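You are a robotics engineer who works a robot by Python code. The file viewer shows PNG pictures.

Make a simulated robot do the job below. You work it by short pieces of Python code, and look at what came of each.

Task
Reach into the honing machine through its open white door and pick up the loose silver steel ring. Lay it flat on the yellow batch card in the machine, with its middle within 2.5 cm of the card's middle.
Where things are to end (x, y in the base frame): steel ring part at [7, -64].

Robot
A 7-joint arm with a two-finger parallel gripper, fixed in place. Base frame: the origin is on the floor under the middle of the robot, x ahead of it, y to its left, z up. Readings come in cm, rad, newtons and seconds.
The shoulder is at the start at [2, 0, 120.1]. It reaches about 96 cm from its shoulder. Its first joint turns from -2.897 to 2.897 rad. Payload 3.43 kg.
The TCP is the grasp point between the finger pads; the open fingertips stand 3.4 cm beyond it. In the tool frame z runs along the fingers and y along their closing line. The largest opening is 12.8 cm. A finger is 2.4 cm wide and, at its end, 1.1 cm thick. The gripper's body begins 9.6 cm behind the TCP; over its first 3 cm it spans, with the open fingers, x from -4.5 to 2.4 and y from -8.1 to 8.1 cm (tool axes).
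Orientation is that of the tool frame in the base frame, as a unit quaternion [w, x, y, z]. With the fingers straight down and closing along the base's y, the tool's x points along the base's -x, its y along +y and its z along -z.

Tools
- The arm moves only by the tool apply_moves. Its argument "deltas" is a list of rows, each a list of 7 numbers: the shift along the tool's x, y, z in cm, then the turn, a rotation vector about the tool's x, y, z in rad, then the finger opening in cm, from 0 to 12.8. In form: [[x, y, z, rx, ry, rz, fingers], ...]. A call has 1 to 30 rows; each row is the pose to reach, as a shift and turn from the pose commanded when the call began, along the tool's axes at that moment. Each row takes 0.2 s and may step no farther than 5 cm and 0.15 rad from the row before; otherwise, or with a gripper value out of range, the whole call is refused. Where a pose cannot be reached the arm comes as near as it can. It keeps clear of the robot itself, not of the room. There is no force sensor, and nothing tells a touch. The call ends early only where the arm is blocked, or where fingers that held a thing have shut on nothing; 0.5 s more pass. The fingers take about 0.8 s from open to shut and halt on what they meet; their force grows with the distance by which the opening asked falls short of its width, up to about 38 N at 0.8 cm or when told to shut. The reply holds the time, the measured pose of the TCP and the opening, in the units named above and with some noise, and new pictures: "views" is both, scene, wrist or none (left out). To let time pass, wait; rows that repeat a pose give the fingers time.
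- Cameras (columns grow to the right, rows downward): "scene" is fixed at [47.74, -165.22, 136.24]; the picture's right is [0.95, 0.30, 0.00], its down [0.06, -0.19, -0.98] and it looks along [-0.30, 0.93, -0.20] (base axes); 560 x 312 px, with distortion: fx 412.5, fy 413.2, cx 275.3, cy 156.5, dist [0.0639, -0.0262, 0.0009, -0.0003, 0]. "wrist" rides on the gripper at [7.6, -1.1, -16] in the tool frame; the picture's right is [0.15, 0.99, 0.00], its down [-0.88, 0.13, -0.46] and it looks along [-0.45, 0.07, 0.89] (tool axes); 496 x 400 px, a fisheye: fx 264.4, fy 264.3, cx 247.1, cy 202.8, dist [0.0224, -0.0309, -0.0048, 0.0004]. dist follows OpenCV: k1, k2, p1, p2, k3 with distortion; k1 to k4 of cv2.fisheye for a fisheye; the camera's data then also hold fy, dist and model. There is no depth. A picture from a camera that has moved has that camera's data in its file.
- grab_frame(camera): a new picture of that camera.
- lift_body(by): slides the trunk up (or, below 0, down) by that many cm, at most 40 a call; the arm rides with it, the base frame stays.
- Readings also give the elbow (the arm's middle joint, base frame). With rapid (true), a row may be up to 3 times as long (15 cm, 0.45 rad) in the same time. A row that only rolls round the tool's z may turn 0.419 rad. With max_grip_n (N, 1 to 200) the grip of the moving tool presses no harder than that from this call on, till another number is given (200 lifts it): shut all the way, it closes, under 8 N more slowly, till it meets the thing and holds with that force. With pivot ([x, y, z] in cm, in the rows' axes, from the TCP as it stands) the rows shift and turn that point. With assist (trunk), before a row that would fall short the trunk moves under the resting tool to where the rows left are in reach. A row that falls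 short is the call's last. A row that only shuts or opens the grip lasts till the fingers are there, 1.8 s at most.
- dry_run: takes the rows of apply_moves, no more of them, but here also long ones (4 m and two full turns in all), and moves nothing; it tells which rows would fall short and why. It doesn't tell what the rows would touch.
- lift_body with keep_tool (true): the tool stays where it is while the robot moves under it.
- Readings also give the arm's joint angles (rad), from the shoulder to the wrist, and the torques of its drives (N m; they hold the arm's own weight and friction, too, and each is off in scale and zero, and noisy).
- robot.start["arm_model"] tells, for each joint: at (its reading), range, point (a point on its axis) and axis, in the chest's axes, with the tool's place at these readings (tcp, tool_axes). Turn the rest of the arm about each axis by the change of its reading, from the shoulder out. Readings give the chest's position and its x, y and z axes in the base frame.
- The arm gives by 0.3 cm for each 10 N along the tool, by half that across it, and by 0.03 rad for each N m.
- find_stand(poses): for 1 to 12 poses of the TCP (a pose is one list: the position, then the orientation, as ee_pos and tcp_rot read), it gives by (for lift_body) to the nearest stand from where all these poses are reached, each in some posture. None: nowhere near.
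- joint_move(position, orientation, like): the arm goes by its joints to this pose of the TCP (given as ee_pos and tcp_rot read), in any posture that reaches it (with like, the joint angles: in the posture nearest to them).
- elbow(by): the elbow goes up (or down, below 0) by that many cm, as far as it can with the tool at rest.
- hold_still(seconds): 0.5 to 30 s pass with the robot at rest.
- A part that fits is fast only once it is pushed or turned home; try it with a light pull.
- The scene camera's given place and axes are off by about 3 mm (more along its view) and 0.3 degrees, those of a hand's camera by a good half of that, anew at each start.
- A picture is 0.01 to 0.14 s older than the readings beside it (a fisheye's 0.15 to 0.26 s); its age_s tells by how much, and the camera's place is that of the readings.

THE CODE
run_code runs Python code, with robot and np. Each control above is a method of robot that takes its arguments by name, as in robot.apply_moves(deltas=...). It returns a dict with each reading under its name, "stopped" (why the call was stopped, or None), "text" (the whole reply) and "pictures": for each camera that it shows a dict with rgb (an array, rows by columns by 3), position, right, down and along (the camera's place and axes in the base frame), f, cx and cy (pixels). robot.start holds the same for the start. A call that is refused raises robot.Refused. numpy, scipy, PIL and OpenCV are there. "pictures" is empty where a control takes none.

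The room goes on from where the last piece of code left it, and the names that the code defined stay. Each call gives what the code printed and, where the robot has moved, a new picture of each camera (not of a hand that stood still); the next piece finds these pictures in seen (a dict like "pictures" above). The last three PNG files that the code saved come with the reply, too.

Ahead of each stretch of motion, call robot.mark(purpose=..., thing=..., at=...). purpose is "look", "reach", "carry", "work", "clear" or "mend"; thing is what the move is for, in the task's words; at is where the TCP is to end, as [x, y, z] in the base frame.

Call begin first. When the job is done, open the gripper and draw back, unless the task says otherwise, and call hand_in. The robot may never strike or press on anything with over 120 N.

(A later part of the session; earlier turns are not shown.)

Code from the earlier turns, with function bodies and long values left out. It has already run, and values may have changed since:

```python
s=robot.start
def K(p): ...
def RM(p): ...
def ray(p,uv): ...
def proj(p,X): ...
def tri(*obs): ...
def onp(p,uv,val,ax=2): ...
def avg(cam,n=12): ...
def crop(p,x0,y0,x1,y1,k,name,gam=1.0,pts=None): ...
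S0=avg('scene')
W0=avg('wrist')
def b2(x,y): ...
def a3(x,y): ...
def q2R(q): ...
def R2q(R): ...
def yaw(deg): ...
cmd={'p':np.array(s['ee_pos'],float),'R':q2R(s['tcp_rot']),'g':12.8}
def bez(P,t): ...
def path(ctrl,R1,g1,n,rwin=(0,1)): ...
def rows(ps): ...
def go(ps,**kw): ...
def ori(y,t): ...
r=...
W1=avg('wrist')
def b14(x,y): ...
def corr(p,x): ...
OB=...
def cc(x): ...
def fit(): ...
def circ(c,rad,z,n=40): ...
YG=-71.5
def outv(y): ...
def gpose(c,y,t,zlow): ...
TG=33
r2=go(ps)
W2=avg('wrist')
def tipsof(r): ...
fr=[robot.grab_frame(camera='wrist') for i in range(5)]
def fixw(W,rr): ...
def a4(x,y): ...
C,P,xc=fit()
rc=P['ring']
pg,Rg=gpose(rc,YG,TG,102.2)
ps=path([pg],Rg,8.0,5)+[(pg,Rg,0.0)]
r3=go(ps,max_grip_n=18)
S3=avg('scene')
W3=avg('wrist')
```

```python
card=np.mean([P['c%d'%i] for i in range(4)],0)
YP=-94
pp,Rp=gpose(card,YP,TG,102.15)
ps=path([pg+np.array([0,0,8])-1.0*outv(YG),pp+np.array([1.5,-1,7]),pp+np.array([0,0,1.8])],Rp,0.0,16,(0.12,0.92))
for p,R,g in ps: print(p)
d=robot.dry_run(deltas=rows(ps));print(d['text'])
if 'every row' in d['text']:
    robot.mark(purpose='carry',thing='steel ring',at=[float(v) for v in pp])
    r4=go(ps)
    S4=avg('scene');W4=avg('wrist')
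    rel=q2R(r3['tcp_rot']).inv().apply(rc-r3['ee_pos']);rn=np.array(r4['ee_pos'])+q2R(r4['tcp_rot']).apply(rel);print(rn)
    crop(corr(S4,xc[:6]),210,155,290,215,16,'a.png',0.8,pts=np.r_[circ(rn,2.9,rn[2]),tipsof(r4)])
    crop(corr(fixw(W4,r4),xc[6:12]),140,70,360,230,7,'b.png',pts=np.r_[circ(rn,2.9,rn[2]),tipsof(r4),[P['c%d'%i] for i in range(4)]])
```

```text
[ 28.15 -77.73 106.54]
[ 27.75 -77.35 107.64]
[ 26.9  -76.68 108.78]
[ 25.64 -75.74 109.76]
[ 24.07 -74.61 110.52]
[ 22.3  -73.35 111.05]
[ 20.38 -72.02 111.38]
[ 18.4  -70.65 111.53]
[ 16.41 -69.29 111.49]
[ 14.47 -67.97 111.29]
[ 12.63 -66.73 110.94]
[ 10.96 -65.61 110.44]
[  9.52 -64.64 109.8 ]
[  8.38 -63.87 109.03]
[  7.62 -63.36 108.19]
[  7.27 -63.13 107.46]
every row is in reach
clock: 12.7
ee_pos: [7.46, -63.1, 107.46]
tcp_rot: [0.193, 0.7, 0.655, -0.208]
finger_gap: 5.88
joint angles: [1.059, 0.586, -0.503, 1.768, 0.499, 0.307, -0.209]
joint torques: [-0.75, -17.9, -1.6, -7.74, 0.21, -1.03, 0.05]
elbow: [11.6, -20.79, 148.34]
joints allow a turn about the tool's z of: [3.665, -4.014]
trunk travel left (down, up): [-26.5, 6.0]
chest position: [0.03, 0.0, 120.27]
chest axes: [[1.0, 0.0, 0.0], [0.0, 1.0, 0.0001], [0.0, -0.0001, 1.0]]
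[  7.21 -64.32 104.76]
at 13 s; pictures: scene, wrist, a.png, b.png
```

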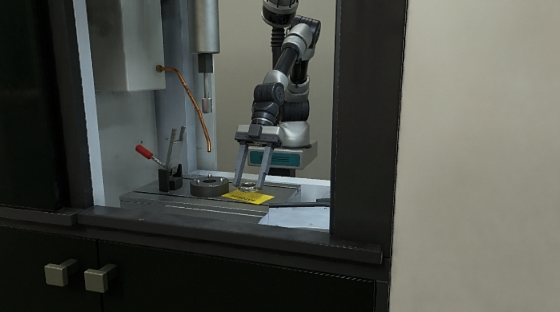

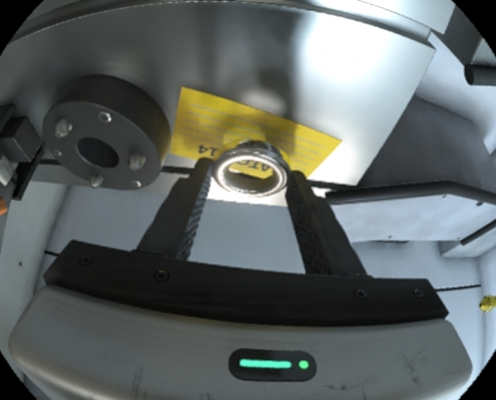

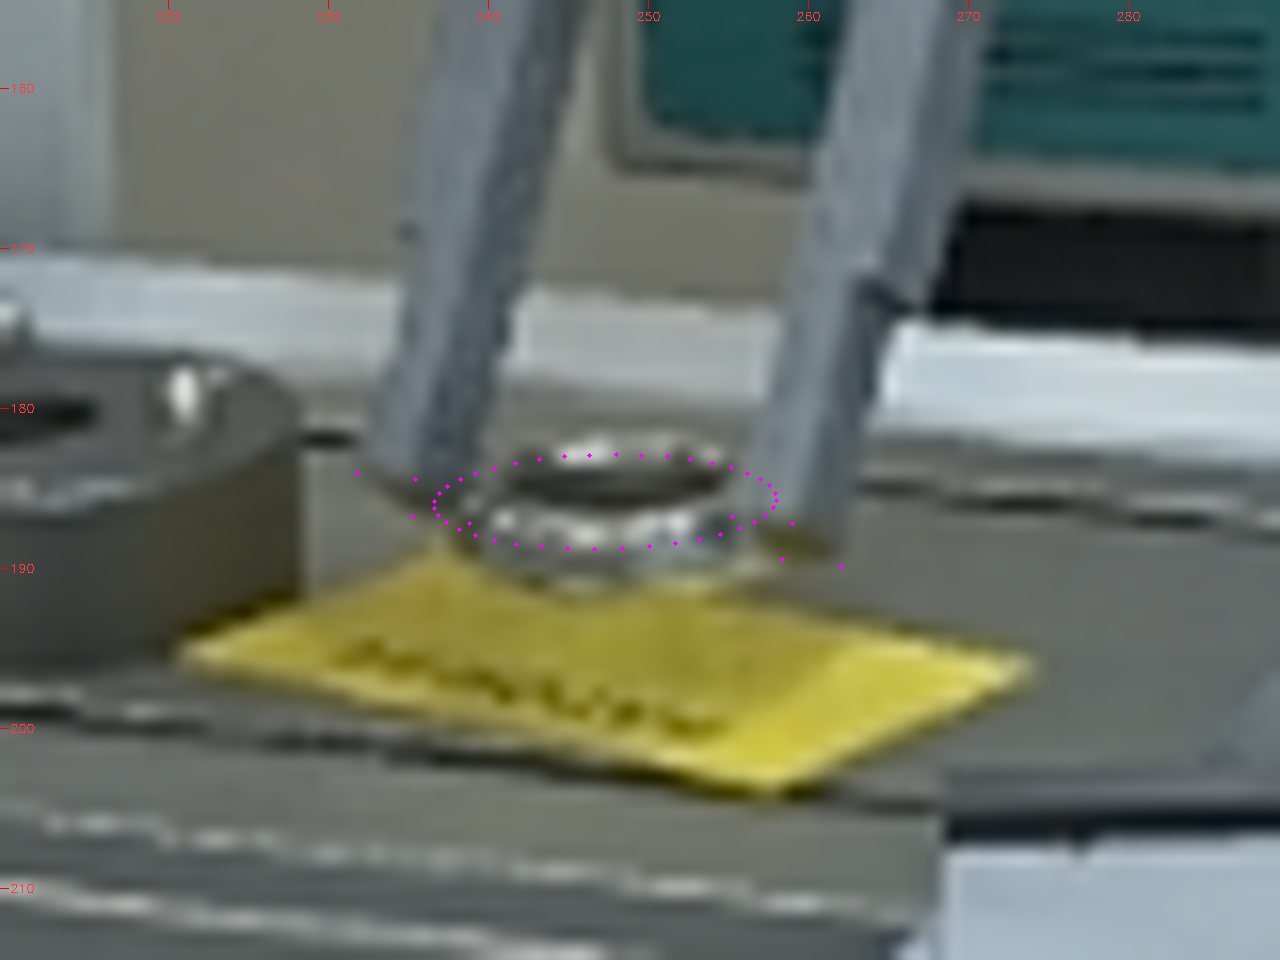

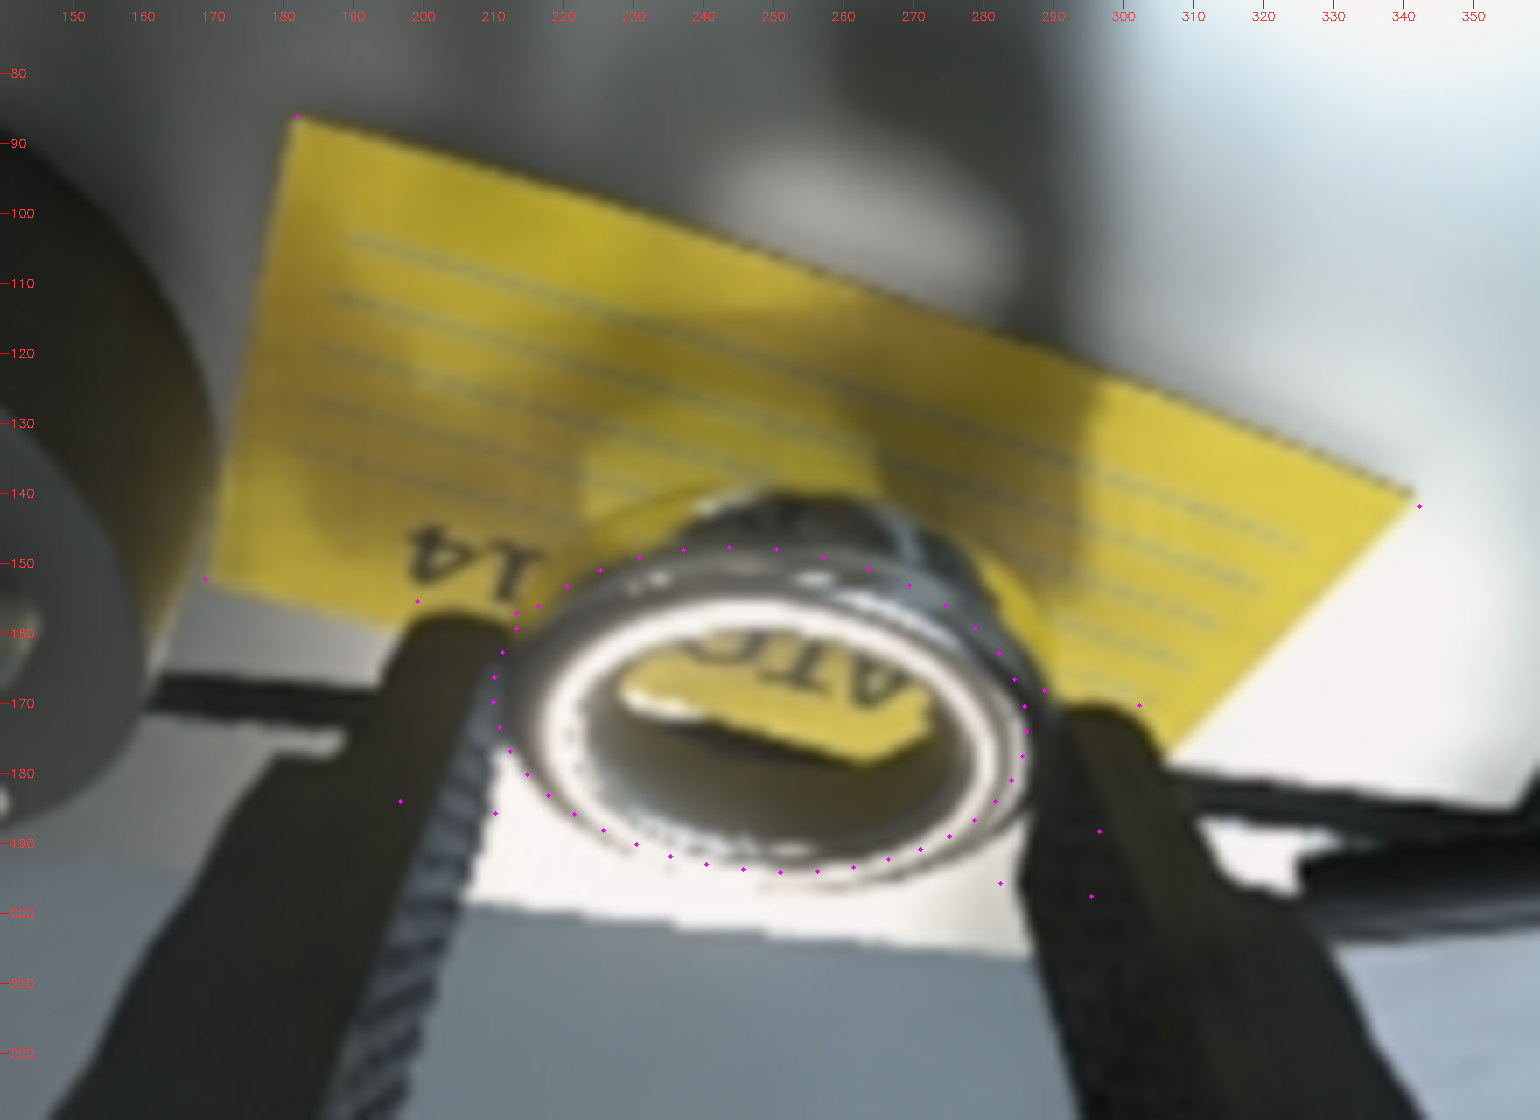

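```python
pp2=pp+np.array([-0.05,0.05,0.0])
robot.mark(purpose='carry',thing='steel ring',at=[float(v) for v in pp2])
r5=go(path([pp2],Rp,0.0,4))
if r5['stopped'] is None and abs(r5['ee_pos'][2]-pp2[2])<0.4:
    end=np.array([8.5,-53,118.])
    robot.mark(purpose='clear',thing='steel ring',at=[float(v) for v in end])
    rel_row=[(pp2,Rp,8.0)]
    cmd['g']=8.0
    ps=rel_row+path([pp2+np.array([0.2,2.5,7]),end],ori(YP,18),8.0,9,(0.2,1))
    r6=go(ps)
    S6=avg('scene');W6=avg('wrist')
    CS=corr(S6,xc[:6]);CW=corr(fixw(W6,r6),xc[6:12])
    pts=np.r_[circ(card,2.95,103.1),[P['c%d'%i] for i in range(4)]]
    crop(CS,210,165,290,215,16,'a.png',0.8,pts=pts)
    u,v=proj(CW,card)[0].astype(int)
    crop(CW,u-80,v-55,u+80,v+55,9,'b.png',pts=pts)
```

```text
clock: 13.9
ee_pos: [7.21, -63.19, 105.56]
tcp_rot: [0.193, 0.7, 0.655, -0.208]
finger_gap: 5.88
joint angles: [1.094, 0.609, -0.461, 1.782, 0.518, 0.26, -0.232]
joint torques: [-0.16, -17.88, -1.55, -7.44, 0.22, -0.82, -0.02]
elbow: [11.27, -21.56, 147.64]
joints allow a turn about the tool's z of: [3.84, -4.189]
trunk travel left (down, up): [-26.5, 6.0]
chest position: [0.04, 0.0, 120.27]
chest axes: [[1.0, 0.0, -0.0001], [0.0, 1.0, 0.0001], [0.0001, -0.0001, 1.0]]
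clock: 16.8
ee_pos: [8.33, -52.89, 117.99]
tcp_rot: [0.107, 0.72, 0.675, -0.116]
finger_gap: 7.95
joint angles: [0.782, 0.337, -0.78, 1.77, 0.258, 0.824, -0.007]
joint torques: [-0.34, -11.7, -0.41, -8.17, 0.2, -0.28, 0.02]
elbow: [10.36, -11.71, 153.22]
joints allow a turn about the tool's z of: [3.665, -3.316]
trunk travel left (down, up): [-26.5, 6.0]
chest position: [0.03, 0.01, 120.28]
chest axes: [[1.0, 0.0, 0.0], [0.0, 1.0, 0.0], [0.0, 0.0, 1.0]]
at 17 s; pictures: scene, wrist, a.png, b.png
```

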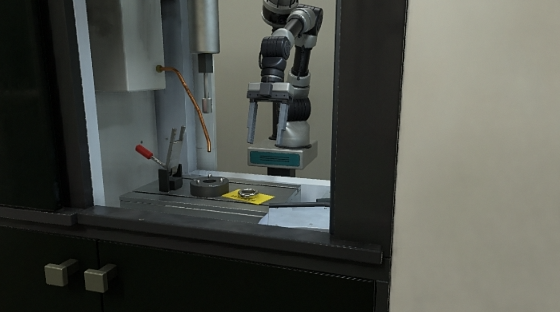

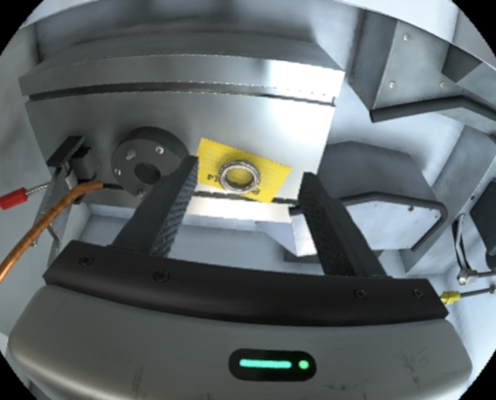

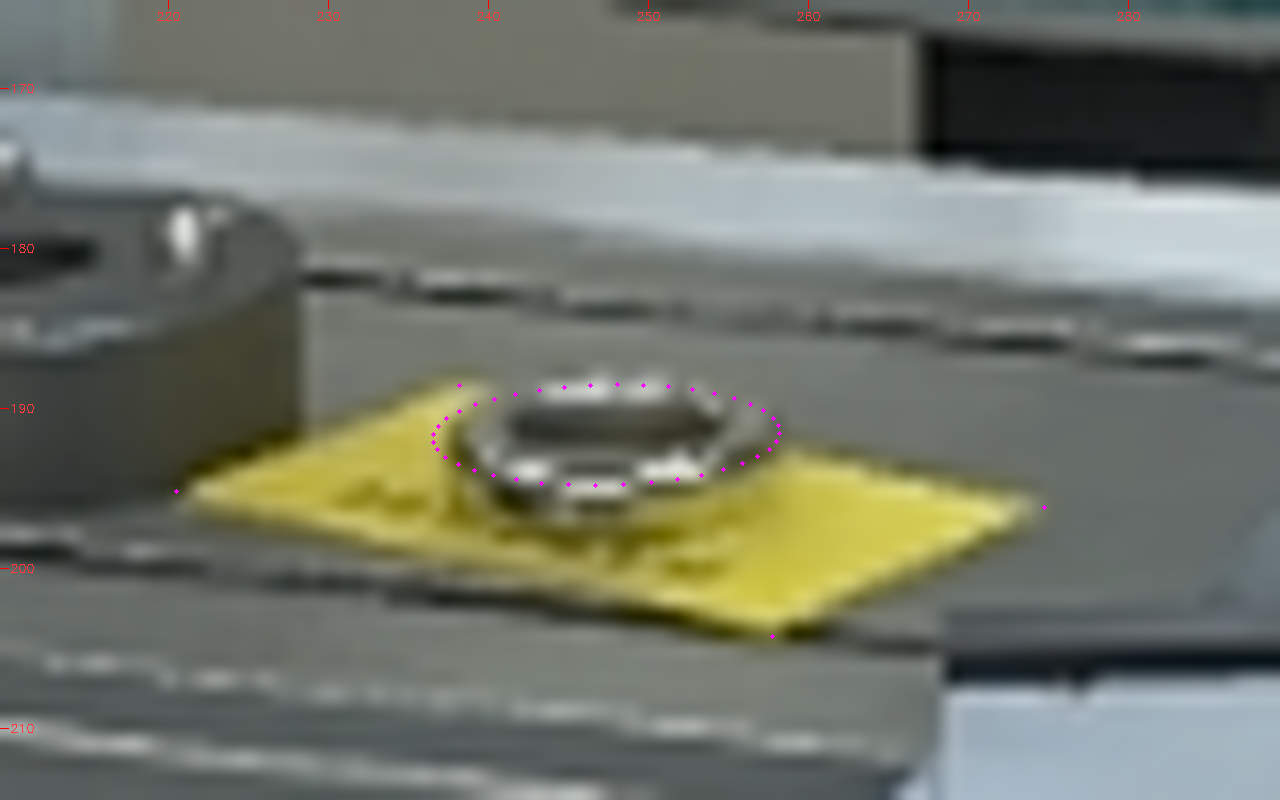

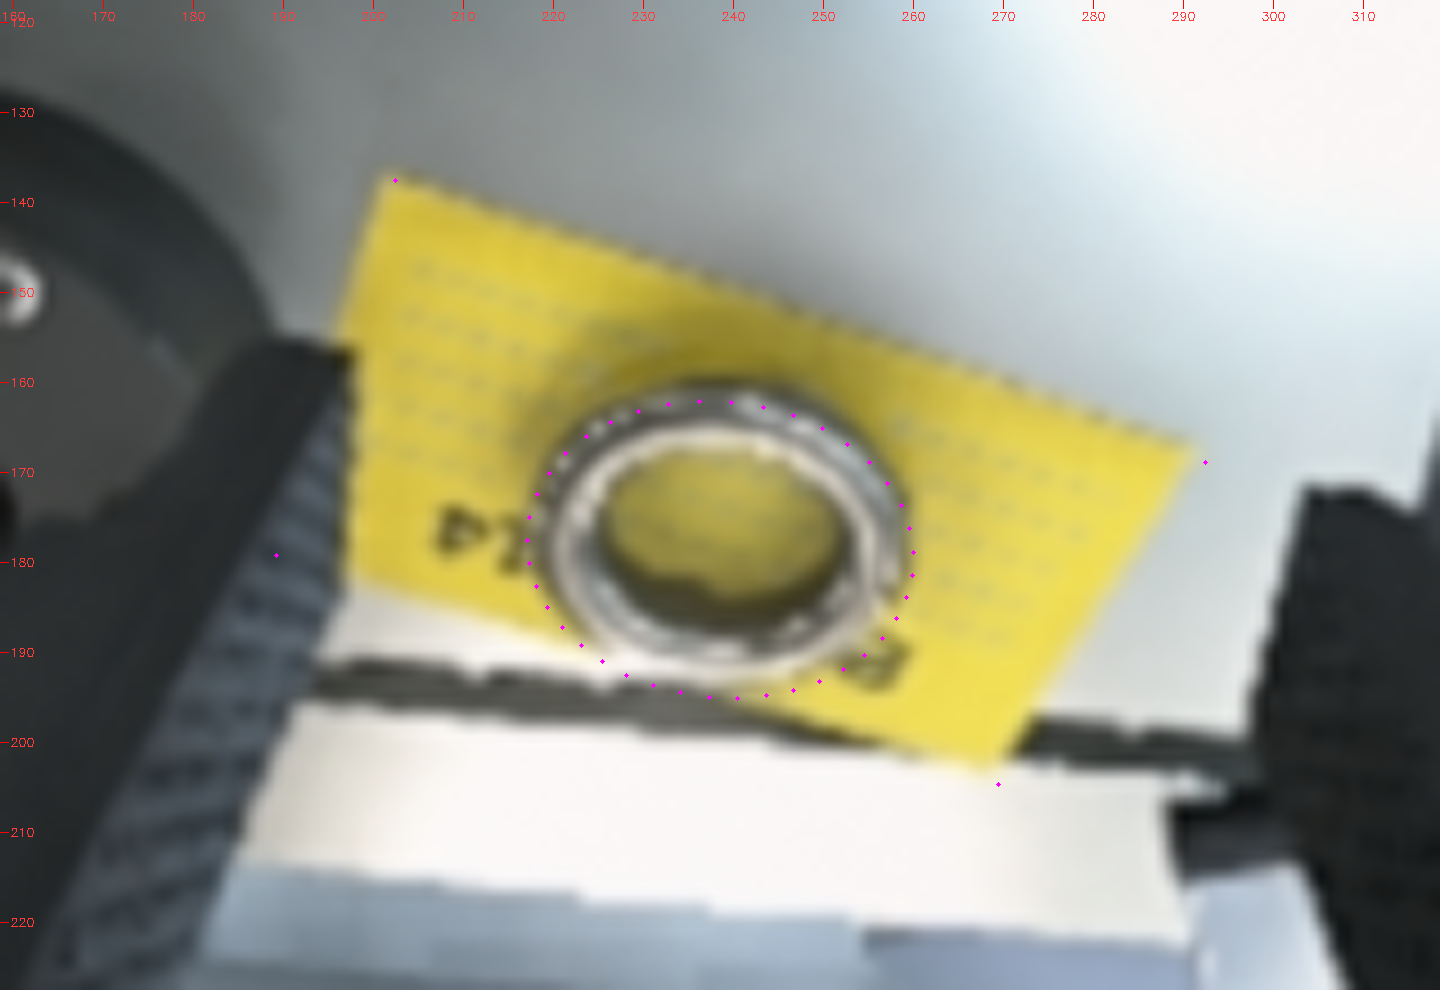

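```python
X,e=tri((CS,(247.8,191.4)),(CW,(238.3,178.2)));print(X,e,'off',np.linalg.norm((X-card)[:2]).round(2),'hand',np.linalg.norm(tipsof(r6)-X,axis=1).min().round(1))
```

```text
[  7.18 -64.04 103.1 ] [0.03, 0.03] off 0.23 hand 15.5
at 17 s; pictures: none, as the robot has not moved
```

Request:
hand_in()

```text
Handed in.
```

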